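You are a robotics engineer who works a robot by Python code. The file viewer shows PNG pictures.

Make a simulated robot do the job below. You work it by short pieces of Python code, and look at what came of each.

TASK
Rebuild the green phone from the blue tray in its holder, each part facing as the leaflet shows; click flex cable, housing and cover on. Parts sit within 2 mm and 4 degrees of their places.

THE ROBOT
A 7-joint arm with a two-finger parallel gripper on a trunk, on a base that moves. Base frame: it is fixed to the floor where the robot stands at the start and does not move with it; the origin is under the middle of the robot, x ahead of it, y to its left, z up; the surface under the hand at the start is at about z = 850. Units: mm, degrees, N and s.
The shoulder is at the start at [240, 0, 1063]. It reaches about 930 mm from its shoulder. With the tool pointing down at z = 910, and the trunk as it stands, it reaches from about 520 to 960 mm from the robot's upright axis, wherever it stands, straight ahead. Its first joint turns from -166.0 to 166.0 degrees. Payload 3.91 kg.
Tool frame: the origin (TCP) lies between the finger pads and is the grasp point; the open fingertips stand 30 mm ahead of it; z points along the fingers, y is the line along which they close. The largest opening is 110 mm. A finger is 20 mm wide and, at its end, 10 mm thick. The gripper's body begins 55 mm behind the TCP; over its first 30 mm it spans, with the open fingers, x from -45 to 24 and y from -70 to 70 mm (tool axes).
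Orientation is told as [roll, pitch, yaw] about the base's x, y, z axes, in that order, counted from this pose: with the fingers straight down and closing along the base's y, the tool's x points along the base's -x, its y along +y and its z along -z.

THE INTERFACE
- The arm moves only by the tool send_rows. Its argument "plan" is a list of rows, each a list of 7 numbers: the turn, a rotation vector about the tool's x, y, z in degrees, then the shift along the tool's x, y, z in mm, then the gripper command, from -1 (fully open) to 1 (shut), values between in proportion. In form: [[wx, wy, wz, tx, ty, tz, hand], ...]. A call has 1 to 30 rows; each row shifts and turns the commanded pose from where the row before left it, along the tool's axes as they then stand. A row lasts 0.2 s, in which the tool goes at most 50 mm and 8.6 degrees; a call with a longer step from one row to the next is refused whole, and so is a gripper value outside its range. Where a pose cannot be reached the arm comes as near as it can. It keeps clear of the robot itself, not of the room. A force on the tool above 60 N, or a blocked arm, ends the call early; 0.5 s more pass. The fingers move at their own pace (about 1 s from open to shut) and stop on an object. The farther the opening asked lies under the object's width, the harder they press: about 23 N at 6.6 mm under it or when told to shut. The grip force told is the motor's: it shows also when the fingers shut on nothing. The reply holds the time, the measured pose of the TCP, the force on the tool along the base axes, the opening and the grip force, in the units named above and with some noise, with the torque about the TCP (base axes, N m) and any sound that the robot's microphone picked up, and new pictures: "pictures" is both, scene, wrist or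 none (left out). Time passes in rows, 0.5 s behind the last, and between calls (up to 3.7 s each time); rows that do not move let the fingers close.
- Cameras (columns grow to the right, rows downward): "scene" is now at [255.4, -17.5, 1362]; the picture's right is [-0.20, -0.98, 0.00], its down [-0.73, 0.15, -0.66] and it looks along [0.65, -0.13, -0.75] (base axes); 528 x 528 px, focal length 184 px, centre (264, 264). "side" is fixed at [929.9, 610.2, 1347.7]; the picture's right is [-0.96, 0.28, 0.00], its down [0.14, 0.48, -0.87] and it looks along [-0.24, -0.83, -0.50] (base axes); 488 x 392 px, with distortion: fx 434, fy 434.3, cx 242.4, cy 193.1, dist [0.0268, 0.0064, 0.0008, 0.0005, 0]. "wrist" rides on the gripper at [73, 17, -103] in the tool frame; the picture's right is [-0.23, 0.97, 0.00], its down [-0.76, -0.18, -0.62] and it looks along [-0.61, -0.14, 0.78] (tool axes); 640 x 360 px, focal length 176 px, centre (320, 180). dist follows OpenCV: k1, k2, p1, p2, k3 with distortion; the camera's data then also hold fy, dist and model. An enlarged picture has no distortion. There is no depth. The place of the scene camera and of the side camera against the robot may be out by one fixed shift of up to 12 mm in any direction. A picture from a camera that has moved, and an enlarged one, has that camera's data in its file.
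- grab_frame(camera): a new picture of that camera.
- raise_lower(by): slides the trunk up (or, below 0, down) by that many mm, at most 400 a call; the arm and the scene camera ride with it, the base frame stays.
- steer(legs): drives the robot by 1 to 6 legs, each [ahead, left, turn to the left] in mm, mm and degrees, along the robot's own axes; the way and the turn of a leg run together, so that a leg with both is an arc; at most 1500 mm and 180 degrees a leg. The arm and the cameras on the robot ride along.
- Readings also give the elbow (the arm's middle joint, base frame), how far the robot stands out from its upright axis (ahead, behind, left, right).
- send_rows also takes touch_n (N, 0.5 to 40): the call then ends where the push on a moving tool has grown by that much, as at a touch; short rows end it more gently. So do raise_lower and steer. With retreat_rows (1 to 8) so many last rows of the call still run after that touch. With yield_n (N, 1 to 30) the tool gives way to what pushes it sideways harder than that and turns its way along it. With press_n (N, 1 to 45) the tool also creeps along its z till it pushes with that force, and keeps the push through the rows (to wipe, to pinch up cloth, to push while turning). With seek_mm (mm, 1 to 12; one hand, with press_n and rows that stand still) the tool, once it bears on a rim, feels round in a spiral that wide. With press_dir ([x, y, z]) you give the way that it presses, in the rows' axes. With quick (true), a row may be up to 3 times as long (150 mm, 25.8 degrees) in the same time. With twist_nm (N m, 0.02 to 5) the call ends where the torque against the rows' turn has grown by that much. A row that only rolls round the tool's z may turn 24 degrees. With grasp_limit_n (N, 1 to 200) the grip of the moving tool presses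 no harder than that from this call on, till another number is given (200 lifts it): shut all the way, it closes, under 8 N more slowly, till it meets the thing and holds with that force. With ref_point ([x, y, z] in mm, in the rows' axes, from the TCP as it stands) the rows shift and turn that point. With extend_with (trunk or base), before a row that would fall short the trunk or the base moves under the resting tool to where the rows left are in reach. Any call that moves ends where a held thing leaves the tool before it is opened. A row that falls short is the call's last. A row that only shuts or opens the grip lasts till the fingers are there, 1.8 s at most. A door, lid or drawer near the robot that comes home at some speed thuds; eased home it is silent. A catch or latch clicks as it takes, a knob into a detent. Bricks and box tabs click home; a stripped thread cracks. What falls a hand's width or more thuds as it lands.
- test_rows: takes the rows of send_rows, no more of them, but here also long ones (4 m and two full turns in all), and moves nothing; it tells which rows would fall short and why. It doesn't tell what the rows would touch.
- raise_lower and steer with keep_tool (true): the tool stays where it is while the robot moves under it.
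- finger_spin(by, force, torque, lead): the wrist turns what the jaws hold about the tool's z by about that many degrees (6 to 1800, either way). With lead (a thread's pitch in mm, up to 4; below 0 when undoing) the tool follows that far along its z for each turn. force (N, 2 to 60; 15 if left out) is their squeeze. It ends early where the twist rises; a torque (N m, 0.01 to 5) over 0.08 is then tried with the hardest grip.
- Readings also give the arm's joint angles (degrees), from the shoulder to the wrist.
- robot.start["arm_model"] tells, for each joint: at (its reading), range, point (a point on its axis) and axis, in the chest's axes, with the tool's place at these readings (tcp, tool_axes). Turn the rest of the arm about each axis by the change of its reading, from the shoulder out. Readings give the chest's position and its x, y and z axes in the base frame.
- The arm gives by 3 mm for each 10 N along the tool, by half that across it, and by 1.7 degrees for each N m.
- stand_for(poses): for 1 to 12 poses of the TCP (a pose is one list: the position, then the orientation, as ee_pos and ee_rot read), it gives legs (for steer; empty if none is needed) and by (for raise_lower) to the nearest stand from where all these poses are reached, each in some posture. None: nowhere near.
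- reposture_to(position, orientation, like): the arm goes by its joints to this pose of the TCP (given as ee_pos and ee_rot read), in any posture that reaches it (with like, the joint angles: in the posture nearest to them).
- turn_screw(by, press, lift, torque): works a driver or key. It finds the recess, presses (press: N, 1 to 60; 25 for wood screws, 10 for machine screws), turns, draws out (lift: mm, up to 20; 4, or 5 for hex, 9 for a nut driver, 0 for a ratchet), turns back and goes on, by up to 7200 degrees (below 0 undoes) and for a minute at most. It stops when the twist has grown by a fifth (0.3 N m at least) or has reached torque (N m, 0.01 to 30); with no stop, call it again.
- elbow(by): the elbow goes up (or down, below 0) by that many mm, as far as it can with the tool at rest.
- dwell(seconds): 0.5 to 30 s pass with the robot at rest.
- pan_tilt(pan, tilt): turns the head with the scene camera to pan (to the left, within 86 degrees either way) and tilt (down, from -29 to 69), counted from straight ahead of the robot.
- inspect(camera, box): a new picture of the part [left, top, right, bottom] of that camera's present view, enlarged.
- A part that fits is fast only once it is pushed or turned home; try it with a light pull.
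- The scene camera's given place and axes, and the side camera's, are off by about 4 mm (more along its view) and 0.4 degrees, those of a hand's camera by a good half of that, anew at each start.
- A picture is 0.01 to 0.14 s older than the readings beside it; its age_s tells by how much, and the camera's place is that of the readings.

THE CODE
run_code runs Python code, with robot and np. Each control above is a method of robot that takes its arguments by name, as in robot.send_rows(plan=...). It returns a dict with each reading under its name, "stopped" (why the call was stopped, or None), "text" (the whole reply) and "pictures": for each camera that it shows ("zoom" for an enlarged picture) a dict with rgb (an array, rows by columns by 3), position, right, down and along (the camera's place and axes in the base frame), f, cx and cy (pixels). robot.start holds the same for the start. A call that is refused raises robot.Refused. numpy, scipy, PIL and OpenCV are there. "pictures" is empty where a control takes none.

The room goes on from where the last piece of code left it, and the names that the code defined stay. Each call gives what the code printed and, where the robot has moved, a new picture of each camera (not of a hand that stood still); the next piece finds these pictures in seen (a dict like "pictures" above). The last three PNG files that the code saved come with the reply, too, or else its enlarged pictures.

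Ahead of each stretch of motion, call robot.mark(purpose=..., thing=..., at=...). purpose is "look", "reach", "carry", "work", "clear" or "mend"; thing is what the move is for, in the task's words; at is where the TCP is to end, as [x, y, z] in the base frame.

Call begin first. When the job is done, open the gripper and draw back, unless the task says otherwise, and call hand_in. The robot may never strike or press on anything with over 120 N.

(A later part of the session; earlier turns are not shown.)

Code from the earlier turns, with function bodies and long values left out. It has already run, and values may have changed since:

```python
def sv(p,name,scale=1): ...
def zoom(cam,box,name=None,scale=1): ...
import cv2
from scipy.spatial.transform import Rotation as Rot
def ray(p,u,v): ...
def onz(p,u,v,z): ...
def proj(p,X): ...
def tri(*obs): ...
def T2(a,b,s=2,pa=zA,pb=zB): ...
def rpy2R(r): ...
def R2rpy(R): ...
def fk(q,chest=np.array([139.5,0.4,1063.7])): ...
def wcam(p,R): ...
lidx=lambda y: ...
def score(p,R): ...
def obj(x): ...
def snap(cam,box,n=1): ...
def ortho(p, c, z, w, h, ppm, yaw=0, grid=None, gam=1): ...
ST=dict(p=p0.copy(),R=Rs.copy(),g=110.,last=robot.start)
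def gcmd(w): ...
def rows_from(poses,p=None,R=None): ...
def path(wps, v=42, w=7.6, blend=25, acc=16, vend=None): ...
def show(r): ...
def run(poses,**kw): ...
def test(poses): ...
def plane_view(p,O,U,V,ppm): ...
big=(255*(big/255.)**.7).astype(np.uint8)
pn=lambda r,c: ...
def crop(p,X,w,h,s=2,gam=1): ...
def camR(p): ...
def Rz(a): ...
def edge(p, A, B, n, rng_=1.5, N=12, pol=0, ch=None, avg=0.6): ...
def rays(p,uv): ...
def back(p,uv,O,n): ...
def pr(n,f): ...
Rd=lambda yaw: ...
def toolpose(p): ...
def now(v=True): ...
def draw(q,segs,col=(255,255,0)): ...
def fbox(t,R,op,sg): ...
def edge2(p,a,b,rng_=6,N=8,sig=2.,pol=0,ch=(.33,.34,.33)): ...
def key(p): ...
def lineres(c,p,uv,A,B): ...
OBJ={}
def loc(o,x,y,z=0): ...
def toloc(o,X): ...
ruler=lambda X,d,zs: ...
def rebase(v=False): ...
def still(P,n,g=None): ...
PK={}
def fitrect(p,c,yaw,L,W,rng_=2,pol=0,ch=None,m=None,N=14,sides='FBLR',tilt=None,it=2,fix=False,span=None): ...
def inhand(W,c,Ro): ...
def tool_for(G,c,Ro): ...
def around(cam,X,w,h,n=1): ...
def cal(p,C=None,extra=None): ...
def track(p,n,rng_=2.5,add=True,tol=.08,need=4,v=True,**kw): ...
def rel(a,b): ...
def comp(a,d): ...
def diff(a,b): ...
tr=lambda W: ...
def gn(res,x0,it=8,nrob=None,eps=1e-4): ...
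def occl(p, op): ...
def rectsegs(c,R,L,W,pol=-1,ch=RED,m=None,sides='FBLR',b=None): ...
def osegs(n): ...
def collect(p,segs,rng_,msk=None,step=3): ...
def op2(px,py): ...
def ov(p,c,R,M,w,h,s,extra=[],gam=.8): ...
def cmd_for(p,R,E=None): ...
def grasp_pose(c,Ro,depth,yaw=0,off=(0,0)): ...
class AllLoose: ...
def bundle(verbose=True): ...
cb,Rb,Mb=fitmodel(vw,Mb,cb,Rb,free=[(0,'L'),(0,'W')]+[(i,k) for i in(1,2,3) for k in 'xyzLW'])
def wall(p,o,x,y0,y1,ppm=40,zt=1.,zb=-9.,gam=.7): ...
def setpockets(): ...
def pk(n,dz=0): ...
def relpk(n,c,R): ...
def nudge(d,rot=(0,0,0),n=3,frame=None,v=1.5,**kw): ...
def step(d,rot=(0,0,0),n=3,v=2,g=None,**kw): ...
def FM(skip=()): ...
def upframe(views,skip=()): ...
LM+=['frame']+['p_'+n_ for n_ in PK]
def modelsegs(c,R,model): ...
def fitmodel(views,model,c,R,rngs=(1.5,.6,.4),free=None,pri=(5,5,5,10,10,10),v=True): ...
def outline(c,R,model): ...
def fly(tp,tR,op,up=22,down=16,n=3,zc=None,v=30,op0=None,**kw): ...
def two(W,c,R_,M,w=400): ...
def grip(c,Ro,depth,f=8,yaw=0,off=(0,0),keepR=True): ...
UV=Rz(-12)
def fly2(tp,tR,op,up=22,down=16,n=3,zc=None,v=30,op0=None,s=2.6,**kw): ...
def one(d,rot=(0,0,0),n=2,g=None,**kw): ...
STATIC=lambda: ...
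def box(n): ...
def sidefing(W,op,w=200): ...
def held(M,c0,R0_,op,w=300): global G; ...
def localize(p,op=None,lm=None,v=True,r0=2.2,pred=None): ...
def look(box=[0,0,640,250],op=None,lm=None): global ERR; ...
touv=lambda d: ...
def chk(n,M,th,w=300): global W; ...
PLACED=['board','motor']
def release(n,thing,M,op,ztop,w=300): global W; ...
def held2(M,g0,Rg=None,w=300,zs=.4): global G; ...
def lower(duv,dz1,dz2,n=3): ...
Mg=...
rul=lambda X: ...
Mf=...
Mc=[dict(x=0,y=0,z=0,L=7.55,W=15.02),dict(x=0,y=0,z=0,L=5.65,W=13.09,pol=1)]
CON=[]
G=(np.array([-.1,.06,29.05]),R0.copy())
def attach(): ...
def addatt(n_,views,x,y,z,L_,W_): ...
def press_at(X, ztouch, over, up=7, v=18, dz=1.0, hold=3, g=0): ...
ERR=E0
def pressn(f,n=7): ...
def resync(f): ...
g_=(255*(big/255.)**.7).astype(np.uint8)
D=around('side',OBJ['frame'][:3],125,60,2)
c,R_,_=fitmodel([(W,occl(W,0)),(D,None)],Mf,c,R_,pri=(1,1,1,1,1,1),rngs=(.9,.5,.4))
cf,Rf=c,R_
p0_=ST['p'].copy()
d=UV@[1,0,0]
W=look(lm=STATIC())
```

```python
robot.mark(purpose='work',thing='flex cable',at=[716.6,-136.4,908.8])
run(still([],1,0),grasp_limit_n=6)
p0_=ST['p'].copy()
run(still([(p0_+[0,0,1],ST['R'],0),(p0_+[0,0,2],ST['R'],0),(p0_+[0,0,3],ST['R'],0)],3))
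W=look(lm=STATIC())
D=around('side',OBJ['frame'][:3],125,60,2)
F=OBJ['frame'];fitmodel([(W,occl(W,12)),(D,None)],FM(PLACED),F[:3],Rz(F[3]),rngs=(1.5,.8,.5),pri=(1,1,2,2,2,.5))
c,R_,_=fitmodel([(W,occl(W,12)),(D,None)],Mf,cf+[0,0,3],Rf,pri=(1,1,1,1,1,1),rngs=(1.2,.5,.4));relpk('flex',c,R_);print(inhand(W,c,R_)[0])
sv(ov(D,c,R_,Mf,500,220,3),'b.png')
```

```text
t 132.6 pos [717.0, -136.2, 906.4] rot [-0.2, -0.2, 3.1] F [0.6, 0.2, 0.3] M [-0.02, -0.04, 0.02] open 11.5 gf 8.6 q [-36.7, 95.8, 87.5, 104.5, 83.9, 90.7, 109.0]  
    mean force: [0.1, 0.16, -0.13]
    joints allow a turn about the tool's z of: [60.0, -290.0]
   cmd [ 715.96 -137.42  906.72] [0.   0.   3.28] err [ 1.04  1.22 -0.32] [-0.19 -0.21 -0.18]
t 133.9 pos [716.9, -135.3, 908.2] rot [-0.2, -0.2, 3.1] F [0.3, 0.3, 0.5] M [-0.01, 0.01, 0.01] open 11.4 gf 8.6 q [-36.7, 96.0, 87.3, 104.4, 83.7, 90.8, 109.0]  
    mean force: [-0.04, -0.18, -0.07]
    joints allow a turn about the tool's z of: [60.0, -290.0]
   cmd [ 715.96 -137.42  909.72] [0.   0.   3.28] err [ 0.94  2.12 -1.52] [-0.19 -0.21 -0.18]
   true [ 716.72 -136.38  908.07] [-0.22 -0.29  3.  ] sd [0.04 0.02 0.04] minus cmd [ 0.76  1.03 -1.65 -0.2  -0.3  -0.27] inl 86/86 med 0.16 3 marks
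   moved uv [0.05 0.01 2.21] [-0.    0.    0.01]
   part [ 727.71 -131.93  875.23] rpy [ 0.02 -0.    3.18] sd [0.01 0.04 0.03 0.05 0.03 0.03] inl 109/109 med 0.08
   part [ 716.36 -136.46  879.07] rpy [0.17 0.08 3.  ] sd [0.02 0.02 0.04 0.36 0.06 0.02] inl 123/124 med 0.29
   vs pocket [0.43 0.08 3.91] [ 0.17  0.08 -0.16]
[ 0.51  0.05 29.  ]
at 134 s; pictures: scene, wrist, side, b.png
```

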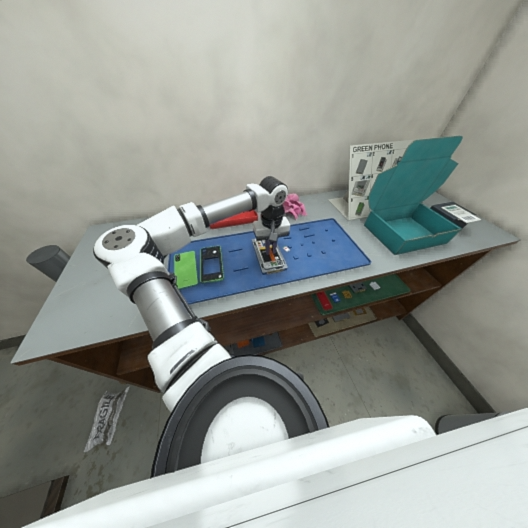

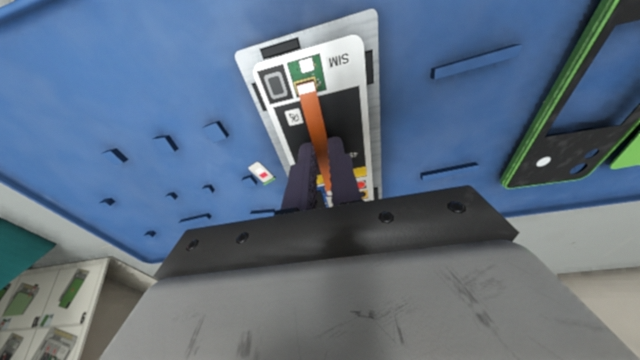

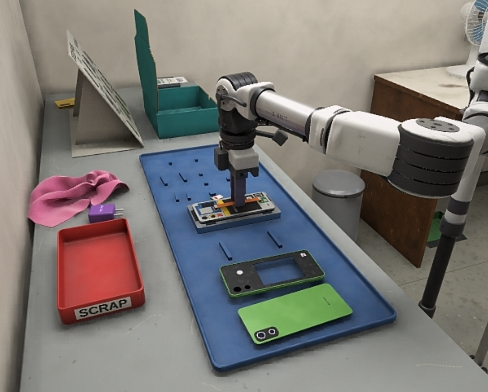

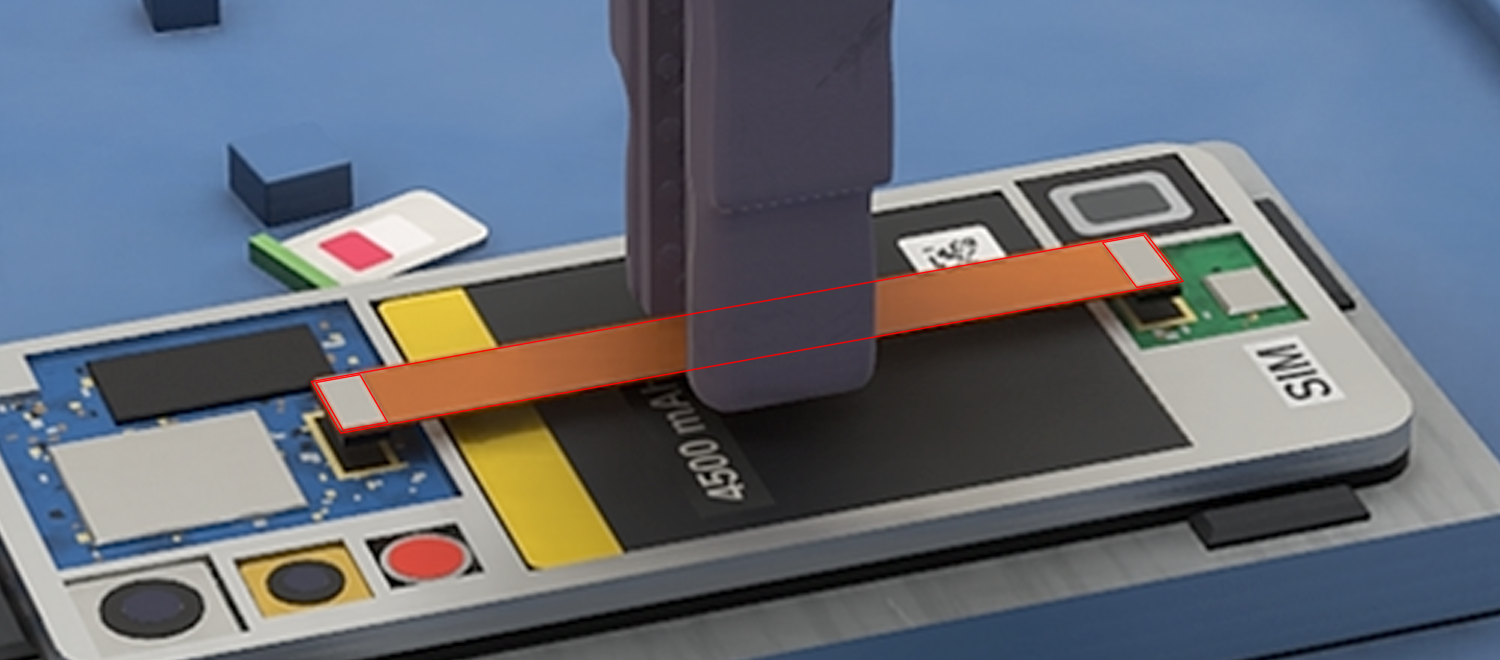

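```python
robot.mark(purpose='mend',thing='flex cable',at=[716.6,-136.4,933])
G=inhand(W,c,R_)
run(still(path([(ST['p']+[0,0,25],None,None)],v=15,acc=6),3))
W=look(lm=STATIC());WFL=W
c,R_=W['t']+W['R']@G[0],W['R']@G[1]
D=around('side',OBJ['frame'][:3]+[0,0,12],125,70,3);DFL=D
c,R_,_=fitmodel([(W,occl(W,12)),(D,None)],Mf,c,R_,pri=(1,1,1,1,1,1),rngs=(.8,.5,.4));print(inhand(W,c,R_)[0])
sv(crop(D,c-[0,0,14],400,240,4,.6)['rgb'],'b.png')
sv(crop(W,pk('flex')[0]+[-30,0,0],900,800,1.3,.7)['rgb'],'a.png')
```

```text
t 135.6 pos [716.2, -135.7, 932.8] rot [-0.2, -0.2, 3.1] F [-0.8, -0.5, -0.5] M [-0.01, 0.04, 0.0] open 11.4 gf 8.8 q [-36.6, 97.8, 85.1, 103.8, 81.4, 92.6, 109.2]  
    mean force: [-0.18, -0.07, 0.17]
    joints allow a turn about the tool's z of: [60.0, -290.0]
   cmd [ 715.96 -137.42  934.72] [0.   0.   3.28] err [ 0.24  1.72 -1.92] [-0.19 -0.21 -0.18]
   true [ 716.4  -136.4   933.46] [-0.22 -0.29  3.  ] sd [0.07 0.03 0.05] minus cmd [ 0.44  1.01 -1.26 -0.2  -0.3  -0.28] inl 104/104 med 0.10 3 marks
   moved uv [-0.31 -0.09 25.39] [-0.  0. -0.]
   part [ 716.07 -136.5   904.43] rpy [0.6  0.01 3.  ] sd [0.02 0.02 0.05 0.42 0.06 0.02] inl 116/116 med 0.28
[ 0.48  0.04 29.03]
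at 136 s; pictures: scene, wrist, side, b.png, a.png
```

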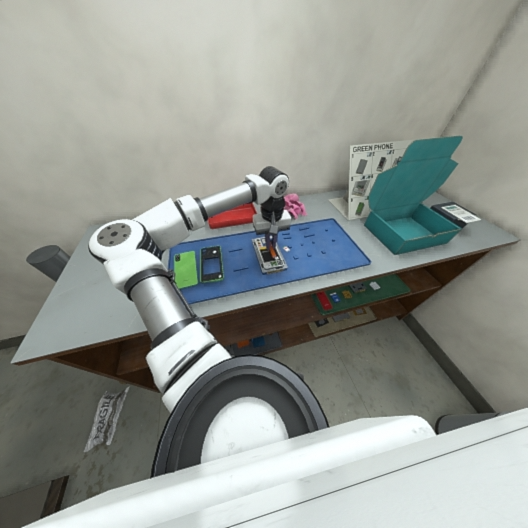

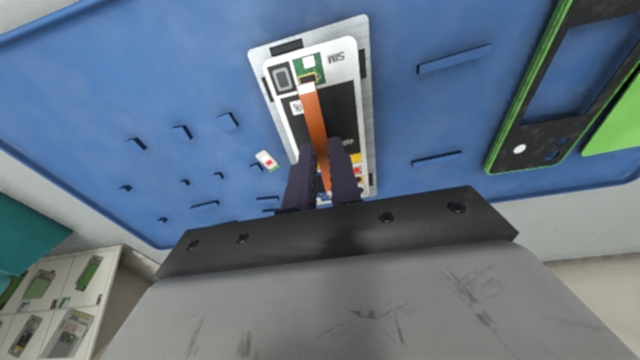

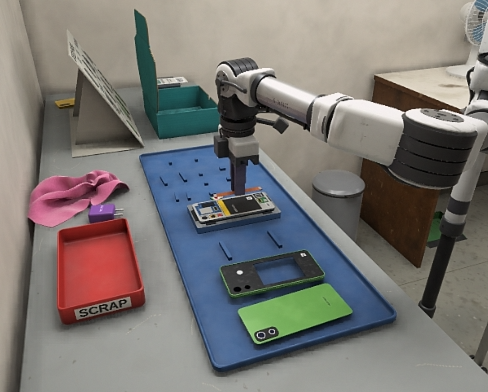

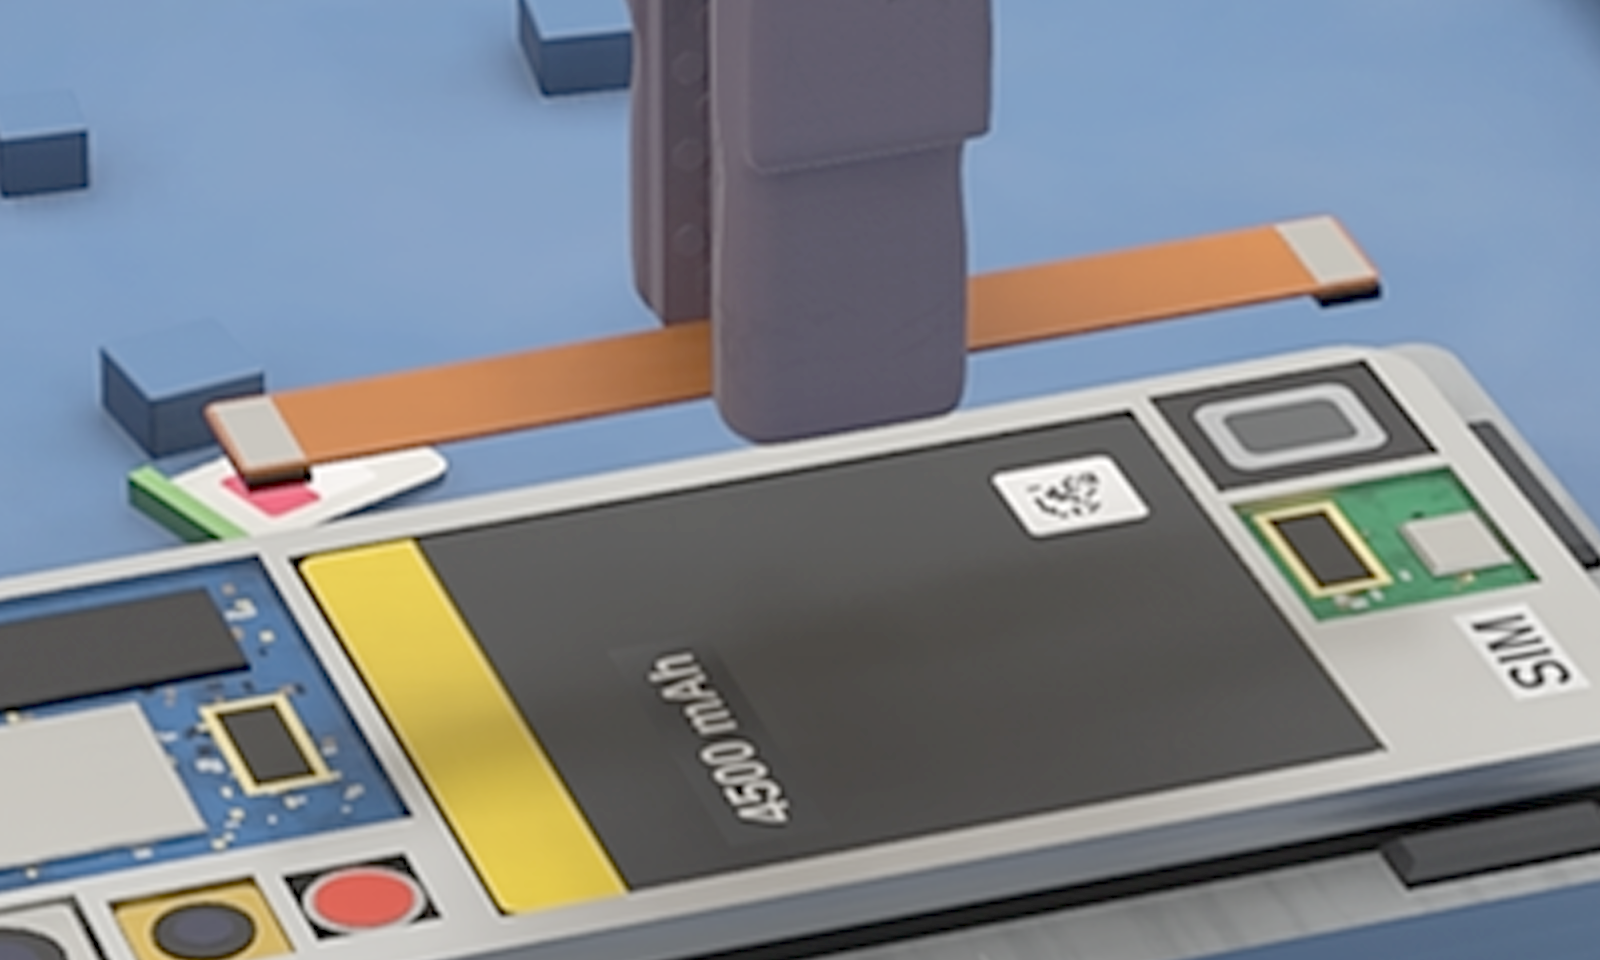

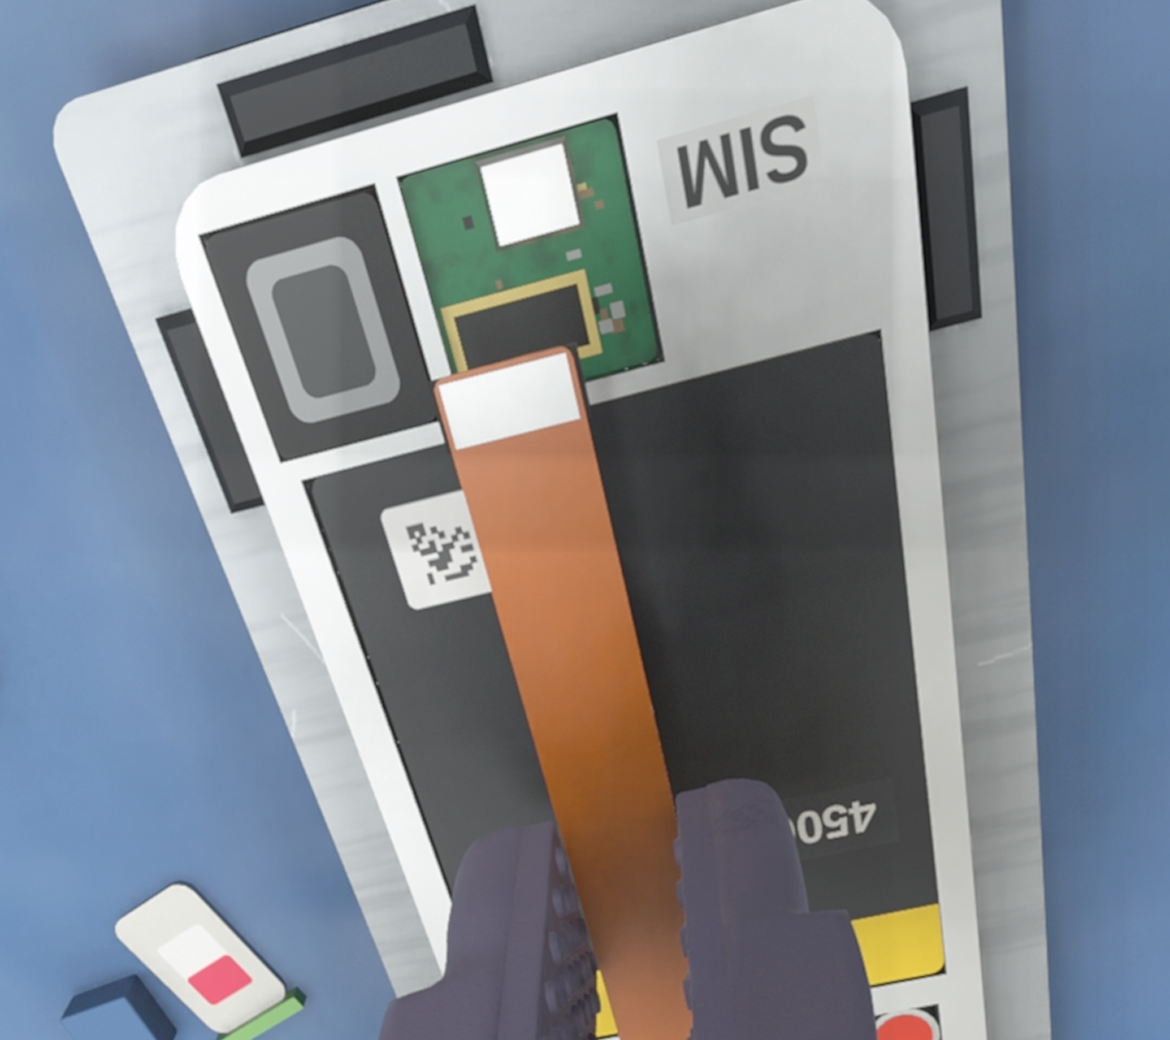

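```python
robot.mark(purpose='mend',thing='flex cable',at=[716.6,-136.4,905.3])
p0_=ST['p'].copy()
P_=path([(p0_+[0,0,-25],None,None)],v=15,acc=6)+[(p0_+[0,0,-27],ST['R'],0),(p0_+[0,0,-28],ST['R'],0),(p0_+[0,0,-29],ST['R'],0)]
run(still(P_,4))
W=look(lm=STATIC())
c,R_=W['t']+W['R']@G[0],W['R']@G[1]
D=around('side',OBJ['frame'][:3],125,60,2)
c,R_,_=fitmodel([(W,occl(W,12)),(D,None)],Mf,c,R_,pri=(1,1,1,1,1,1),rngs=(.8,.5,.4));print(inhand(W,c,R_)[0]);relpk('flex',c,R_)
sv(ov(D,*pk('flex',.6),Mf,400,140,4),'b.png')
```

```text
t 138.1 pos [716.0, -135.2, 905.0] rot [-0.2, -0.2, 3.1] F [0.7, -0.3, 0.6] M [0.0, -0.02, -0.01] open 11.4 gf 8.8 q [-36.7, 95.9, 87.7, 104.5, 83.9, 90.5, 109.0]  
    mean force: [0.15, -0.31, 1.12]
    joints allow a turn about the tool's z of: [60.0, -290.0]
   cmd [ 715.96 -137.42  905.72] [0.   0.   3.28] err [ 0.04  2.22 -0.72] [-0.19 -0.21 -0.18]
   true [ 716.77 -136.15  905.02] [-0.19 -0.26  3.  ] sd [0.04 0.02 0.04] minus cmd [ 0.81  1.27 -0.7  -0.18 -0.27 -0.28] inl 84/84 med 0.16 3 marks
   moved uv [  0.3    0.32 -28.44] [ 0.02  0.03 -0.  ]
   part [ 716.41 -136.21  876.06] rpy [ 0.1  -0.01  3.01] sd [0.02 0.02 0.04 0.35 0.06 0.02] inl 119/120 med 0.31
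[ 0.5   0.06 28.96]
   vs pocket [0.49 0.33 0.9 ] [ 0.1  -0.01 -0.15]
at 138 s; pictures: scene, wrist, side, b.png
```

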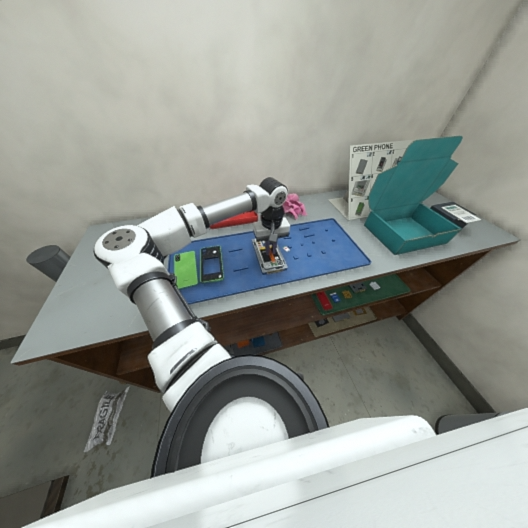

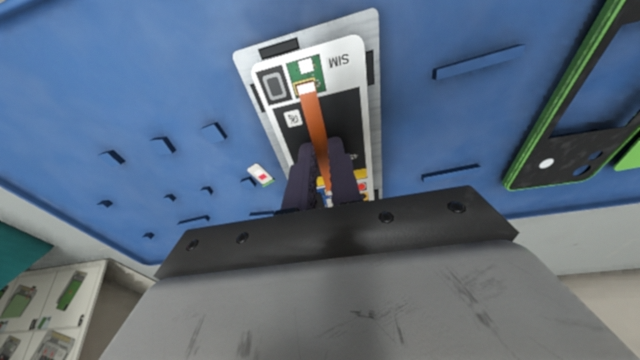

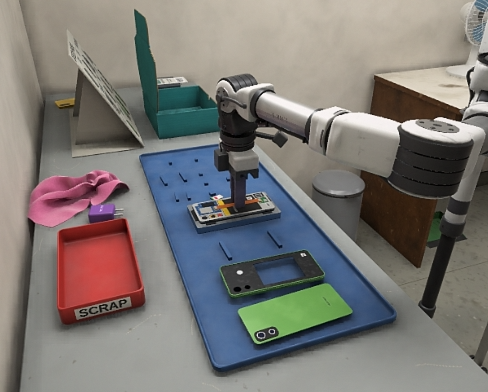

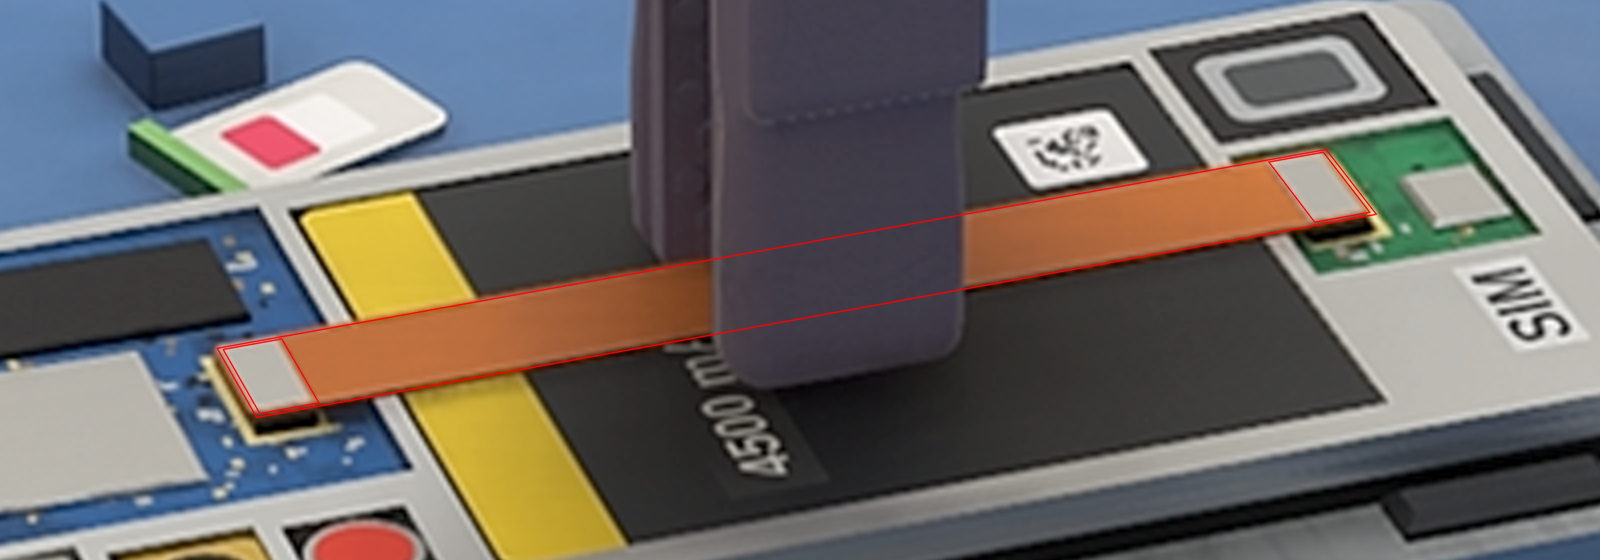

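```python
robot.mark(purpose='work',thing='flex cable',at=[716.6,-136.3,905.5])
p0_=ST['p'].copy();R_0=ST['R']
run([(p0_+[0,0,1],R_0,0),(p0_+[0,0,1],R_0,17),(p0_+[0,0,4],R_0,17),(p0_+[0,0,6],R_0,17),(p0_+[0,0,6],R_0,0)])
W=look(lm=STATIC())
D=around('side',OBJ['frame'][:3],125,60,2)
c,R_,_=fitmodel([(W,occl(W,0)),(D,None)],Mf,*pk('flex',1.5),pri=(1,1,1,1,1,1),rngs=(1.2,.5,.4));relpk('flex',c,R_)
sv(ov(D,*pk('flex',.6),Mf,400,140,4),'b.png')
```

```text
t 140.6 pos [716.4, -135.5, 909.7] rot [-0.2, -0.2, 3.1] F [0.6, -0.3, 0.6] M [0.0, 0.02, 0.03] open 0.2 gf 0.1 q [-36.7, 96.2, 87.2, 104.4, 83.4, 90.9, 109.0]  
    joints allow a turn about the tool's z of: [60.0, -290.0]
   cmd [ 715.96 -137.42  911.72] [0.   0.   3.28] err [ 0.44  1.92 -2.02] [-0.19 -0.21 -0.18]
   true [ 716.67 -136.17  910.59] [-0.23 -0.31  3.01] sd [0.05 0.02 0.04] minus cmd [ 0.71  1.24 -1.12 -0.21 -0.32 -0.26] inl 91/91 med 0.15 3 marks
   moved uv [-0.09 -0.04  5.57] [-0.02 -0.06  0.01]
   part [ 716.58 -136.19  876.9 ] rpy [0.52 0.05 3.01] sd [0.02 0.04 0.05 0.39 0.06 0.05] inl 119/119 med 0.29
   vs pocket [0.66 0.33 1.75] [ 0.52  0.05 -0.16]
at 141 s; pictures: scene, wrist, side, b.png
```

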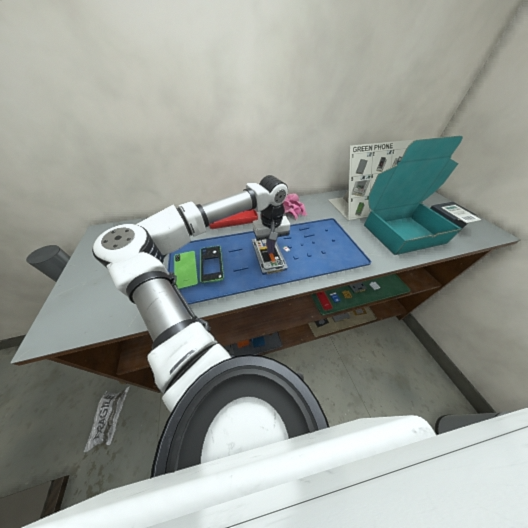

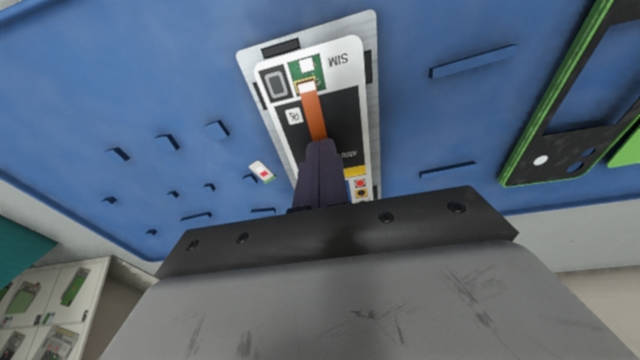

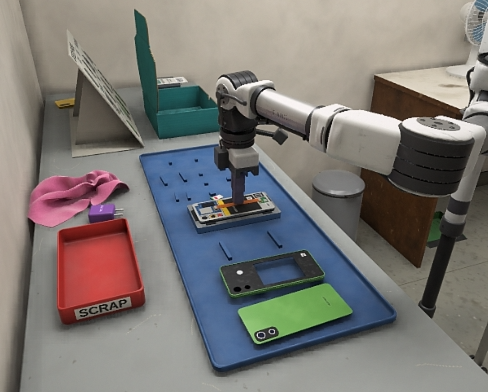

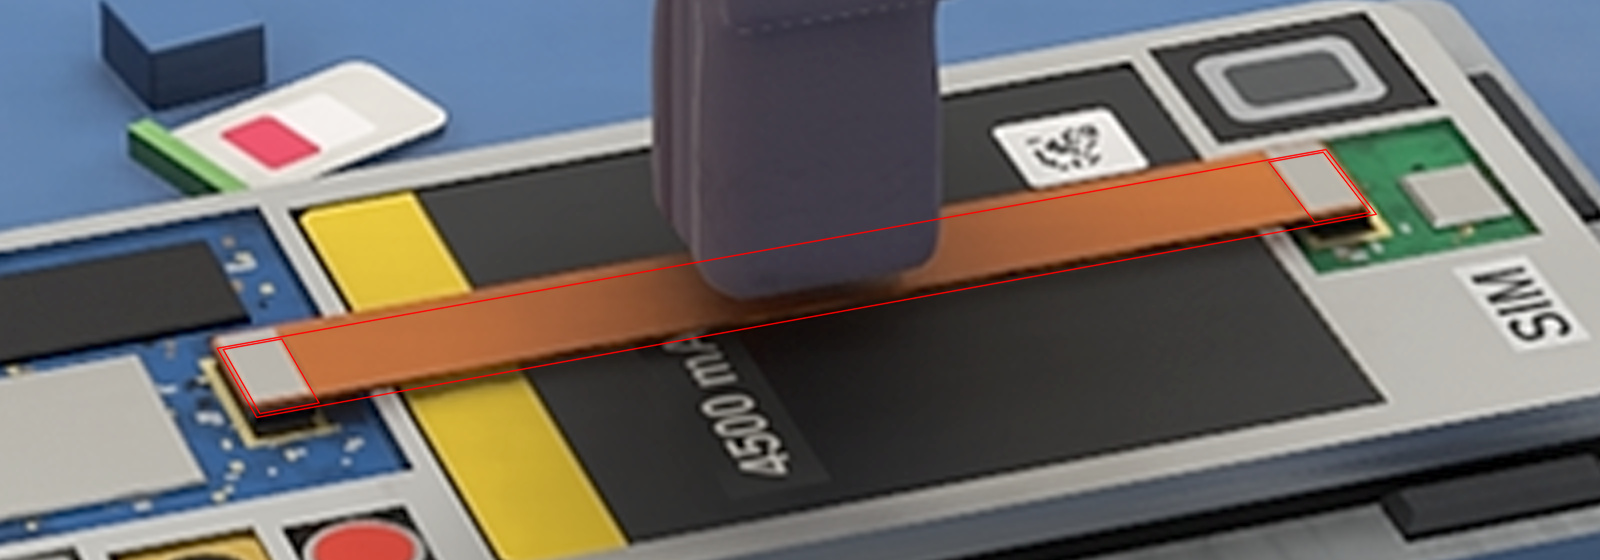

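```python
p0_=ST['p'].copy()
r=run(still([(p0_+[0,0,-dz],R_0,0) for dz in (3,5,7,9,10)],3))
W=look(lm=STATIC())
D=around('side',OBJ['frame'][:3],125,60,2)
c,R_,_=fitmodel([(W,occl(W,0)),(D,None)],Mf,*pk('flex',.6),pri=(1,1,1,1,1,1),rngs=(1.2,.5,.4));relpk('flex',c,R_)
sv(ov(D,*pk('flex',.6),Mf,400,140,4),'b.png')
```

```text
t 142.3 pos [716.5, -135.6, 904.8] rot [-0.2, -0.3, 3.1] F [-0.4, 0.9, 8.4] M [-0.01, 0.05, 0.01] open 0.2 gf 0.0 q [-36.7, 95.9, 87.7, 104.5, 83.9, 90.5, 109.0]  
    mean force: [0.05, 0.26, 8.92]
    joints allow a turn about the tool's z of: [60.0, -290.0]
   cmd [ 715.96 -137.42  901.72] [0.   0.   3.28] err [0.54 1.82 3.08] [-0.18 -0.31 -0.18]
   true [ 716.75 -136.    905.46] [-0.27 -0.36  3.02] sd [0.04 0.02 0.04] minus cmd [ 0.79  1.41  3.75 -0.25 -0.37 -0.26] inl 87/87 med 0.16 3 marks
   moved uv [ 0.04  0.18 -5.13] [-0.03 -0.06  0.01]
   part [ 716.46 -136.18  875.59] rpy [ 0.12 -0.02  3.02] sd [0.02 0.04 0.04 0.35 0.06 0.06] inl 105/108 med 0.31
   vs pocket [0.54 0.35 0.44] [ 0.12 -0.02 -0.14]
at 142 s; pictures: scene, wrist, side, b.png
```

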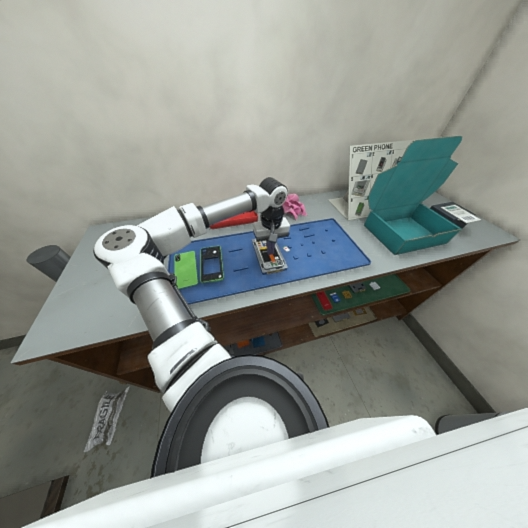

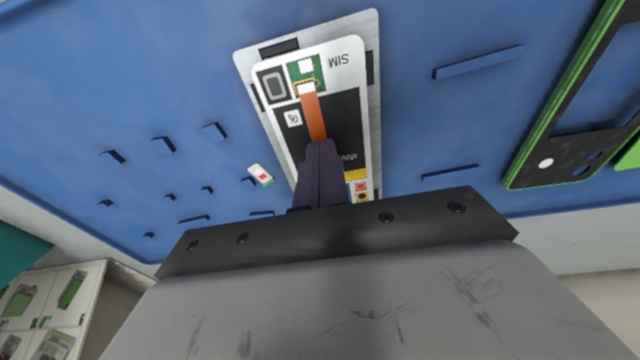

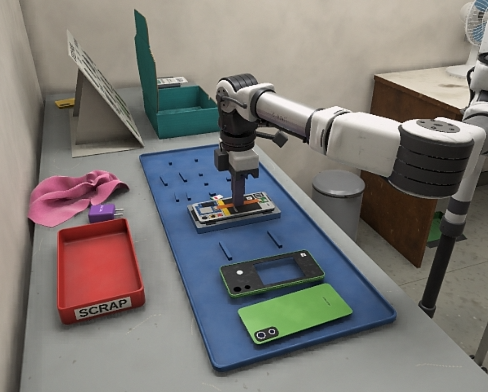

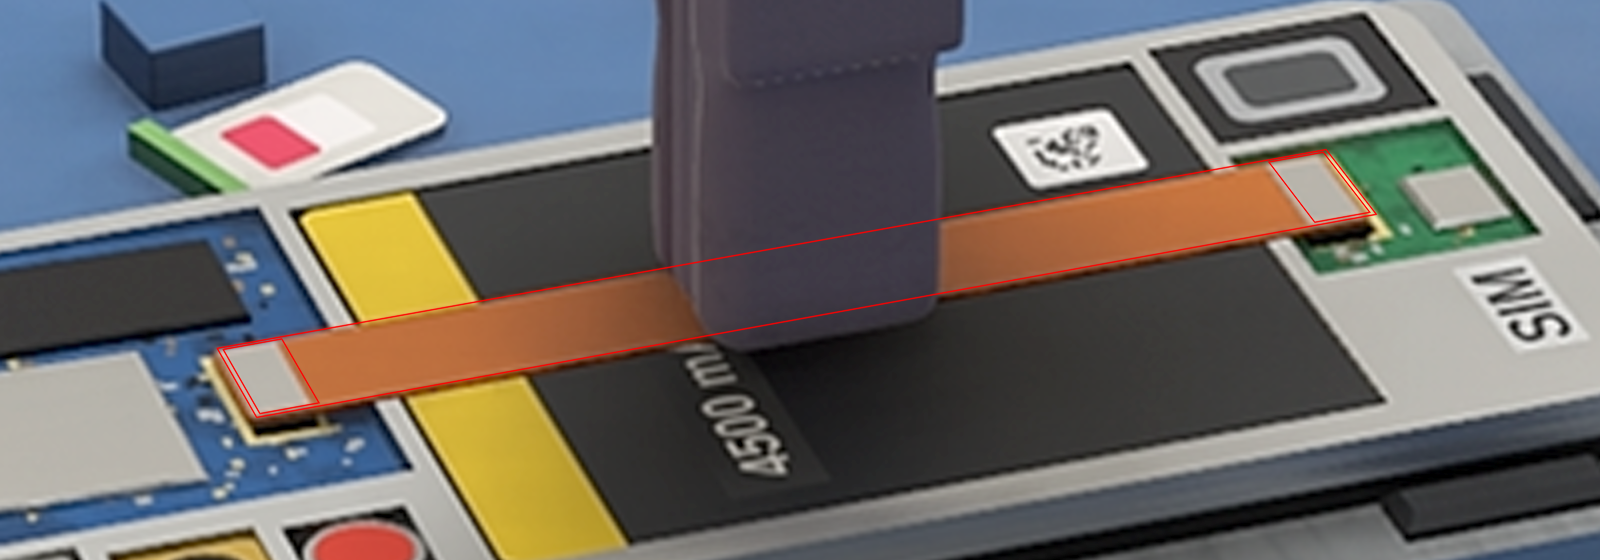

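```python
p0_=ST['p'].copy()
r=run(still([(p0_+[0,0,-dz],R_0,0) for dz in (4,8,11)],3))
W=look(lm=STATIC())
D=around('side',OBJ['frame'][:3],125,60,2)
c,R_,_=fitmodel([(W,occl(W,0)),(D,None)],Mf,*pk('flex',.3),pri=(1,1,1,1,1,1),rngs=(1.2,.5,.4));relpk('flex',c,R_)
F=OBJ['frame'];fitmodel([(W,occl(W,0)),(D,None)],FM(PLACED),F[:3],Rz(F[3]),rngs=(1.5,.8,.5),pri=(1,1,2,2,2,.5))
robot.mark(purpose='clear',thing='flex cable',at=[716.6,-136.3,912])
run(still(path([(p0_+[0,0,11],None,None)],v=12,acc=6),2))
W=look(lm=STATIC())
D=around('side',OBJ['frame'][:3],125,60,2)
c,R_,_=fitmodel([(W,occl(W,0)),(D,None)],Mf,*pk('flex',1.1),pri=(1,1,1,1,1,1),rngs=(1.2,.5,.4));relpk('flex',c,R_)
sv(ov(D,*pk('flex',.6),Mf,400,140,4),'b.png')
```

```text
t 143.6 pos [716.3, -135.6, 904.4] rot [-0.4, -0.5, 3.2] F [0.1, 1.0, 31.8] M [0.04, 0.08, 0.01] open 0.2 gf 0.0 q [-36.7, 95.7, 87.9, 104.5, 84.3, 90.2, 109.0]  
    mean force: [0.03, 1.95, 31.71]
    joints allow a turn about the tool's z of: [60.0, -290.0]
   cmd [ 715.96 -137.42  890.72] [0.   0.   3.28] err [ 0.34  1.82 13.68] [-0.37 -0.52 -0.08]
   true [ 716.58 -136.05  905.05] [-0.41 -0.65  3.04] sd [0.04 0.02 0.04] minus cmd [ 0.62  1.37 14.33 -0.38 -0.68 -0.24] inl 87/87 med 0.17 3 marks
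   moved uv [-0.16 -0.08 -0.41] [-0.07 -0.32  0.02]
   part [ 716.43 -136.29  875.41] rpy [ 0.08 -0.01  3.04] sd [0.02 0.04 0.04 0.34 0.06 0.06] inl 100/105 med 0.27
   vs pocket [0.51 0.24 0.25] [ 0.08 -0.01 -0.13]
   part [ 727.68 -131.98  875.06] rpy [ 0.05 -0.02  3.21] sd [0.01 0.04 0.03 0.05 0.03 0.03] inl 108/108 med 0.09
t 144.9 pos [716.6, -135.9, 912.3] rot [-0.2, -0.2, 3.1] F [-0.4, 0.3, 0.4] M [-0.03, -0.02, 0.0] open 0.2 gf 0.1 q [-36.7, 96.4, 87.1, 104.4, 83.2, 90.9, 109.1]  
    mean force: [-0.31, -0.35, 0.28]
    joints allow a turn about the tool's z of: [60.0, -290.0]
   cmd [ 715.96 -137.42  912.72] [0.   0.   3.28] err [ 0.64  1.52 -0.42] [-0.19 -0.21 -0.18]
   true [ 716.67 -136.3   911.7 ] [-0.24 -0.3   3.01] sd [0.05 0.02 0.04] minus cmd [ 0.71  1.11 -1.02 -0.23 -0.31 -0.27] inl 92/92 med 0.17 3 marks
   moved uv [ 0.14 -0.23  6.64] [ 0.07  0.39 -0.03]
   part [ 716.25 -137.18  876.86] rpy [-0.05  0.17  3.05] sd [0.02 0.04 0.06 0.46 0.08 0.05] inl 99/99 med 0.27
   vs pocket [ 0.28 -0.63  1.7 ] [-0.05  0.17 -0.11]
at 145 s; pictures: scene, wrist, side, b.png
```

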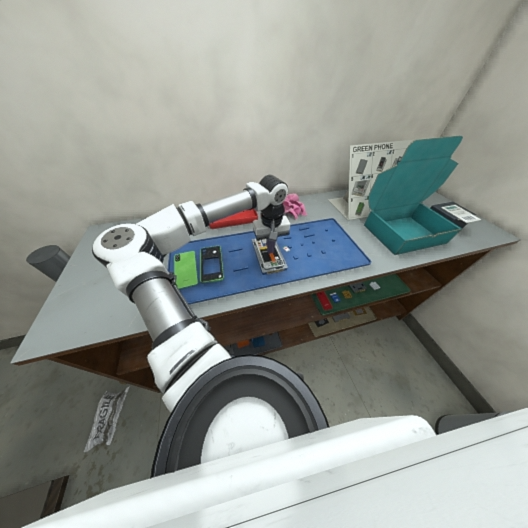

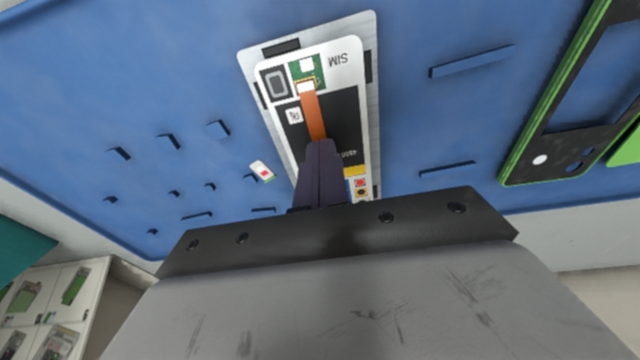

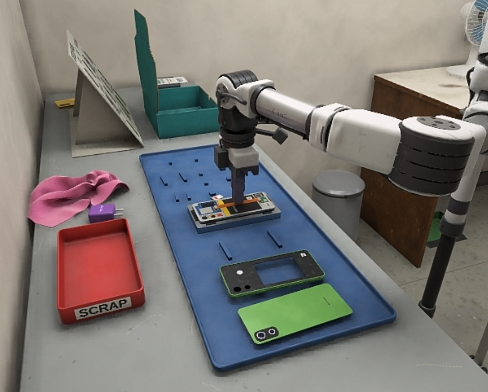

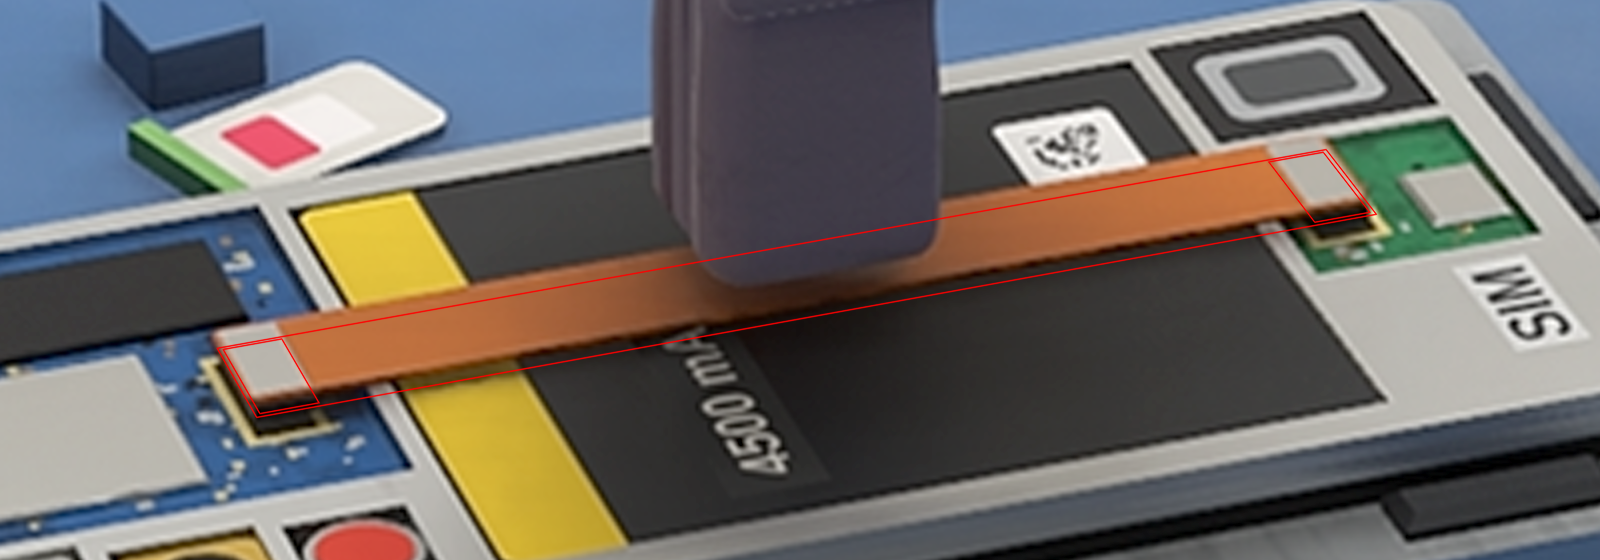

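```python
print({k:np.round(v,2) for k,v in PK.items()})
for k_ in ['batt','flex','cam1','cam2','subcon','spkring','frame0','blabel']: print(k_,OBJ[k_])
print('Mb',Mb);print('Mg',Mg)
vw=[(WFL,occl(WFL,12)),(DFL,None)]
upframe(vw,skip=PLACED)
F=OBJ['frame']
for i in (0,1):
    c,R_,M_=fitmodel([(DFL,None)]+([(WFL,occl(WFL,12))] if i else []),Mc,loc(F,*CON[i]),Rz(F[3]),pri=(1,1,.05,.002,.002,1),rngs=(.6,.4))
    print(toloc(F,c),Rot.from_matrix(Rz(F[3]).T@R_).as_euler('xyz',degrees=True))
im=ortho(WFL,loc(F,-68,-3),F[2]-1.2,30,30,36,F[3],5,.7);sv(im,'a.png')
im=ortho(DFL,loc(F,52,-8),F[2]-1.2,60,60,18,F[3],5,.7);sv(im,'b.png')
```

```text
{'cam1': array([68.13, 24.55, 16.94, 16.93]), 'cam2': array([51.09, 24.54, 12.91, 12.92]), 'motor': array([37.06, 24.54, 10.93, 10.92]), 'board': array([52.84, -9.5 , 47.5 , 47.02]), 'batt': array([-13.03,   0.03,  80.1 ,  63.07]), 'sub': array([-65.85,  -1.49,  21.53,  22.01]), 'spk': array([-65.85, -23.77,  21.54,  18.51]), 'flex': array([-12.  ,  -3.95, 103.  ,  12.  ])}
batt [ 826.01 -322.65  865.14    7.21   79.59   62.09]
flex [843.34 -80.9  856.   -75.83 103.19  12.11]
cam1 [ 632.67 -255.59  857.5    31.25   16.29   16.31]
cam2 [ 649.71 -402.37  857.61  -16.52   12.27   12.26]
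subcon [ 697.29 -231.69  864.09    8.22    7.57   15.03]
spkring [ 831.4  -230.07  865.2    -6.12   12.01   14.92]
frame0 [726.11 -15.34 868.22   5.26 161.27  72.15]
blabel [ 799.37 -345.21  865.26    7.27   11.09   11.07]
Mb [{'x': 0, 'y': 0, 'z': 0, 'L': np.float64(46.93924946054245), 'W': np.float64(46.42398346448372), 'pol': 0, 'ch': None, 'm': 10, 'b': 0}, {'x': np.float64(5.562948900349446), 'y': np.float64(7.997853294941436), 'z': np.float64(0.6819175702053527), 'L': np.float64(24.915912733655304), 'W': np.float64(21.565353848136773)}, {'x': np.float64(-15.805479849269048), 'y': np.float64(6.021752858718392), 'z': np.float64(0.07054611951940701), 'L': np.float64(7.541396366959303), 'W': np.float64(15.02084640851464)}, {'x': np.float64(-15.801618550612115), 'y': np.float64(6.007667360714716), 'z': np.float64(0.07713778630720755), 'L': np.float64(5.6498894555290935), 'W': np.float64(13.08770126471535), 'pol': 1}]
Mg [{'x': 0, 'y': 0, 'z': 0, 'L': np.float64(20.950389850535124), 'W': np.float64(21.440177780062506), 'pol': -1, 'ch': (0, 1, -1), 'b': 0}, {'x': np.float64(4.832284521633239), 'y': np.float64(-2.5281053869272108), 'z': 0.05, 'L': np.float64(7.5745807560315805), 'W': np.float64(15.029416444427484)}, {'x': np.float64(4.823165322017781), 'y': np.float64(-2.5152182327038988), 'z': 0.06, 'L': 5.65, 'W': 13.09, 'pol': 1}]
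   frame moved [0.01 0.02 0.  ] 0.01 in holder [ 0.34 -0.34  6.93] -0.06
   part [ 765.   -133.46  873.89] rpy [-0.   -0.    3.16] sd [0.04 0.12 0.05 0.   0.   0.45] inl 42/42 med 0.09
[37.15 -3.58 -1.27] [-0.   -0.   -0.02]
   part [ 666.98 -139.59  873.96] rpy [-0.   -0.    3.21] sd [0.02 0.02 0.03 0.   0.   0.23] inl 83/85 med 0.16
[-61.06  -4.28  -1.2 ] [-0.   -0.    0.03]
at 145 s; pictures: a.png, b.png
```

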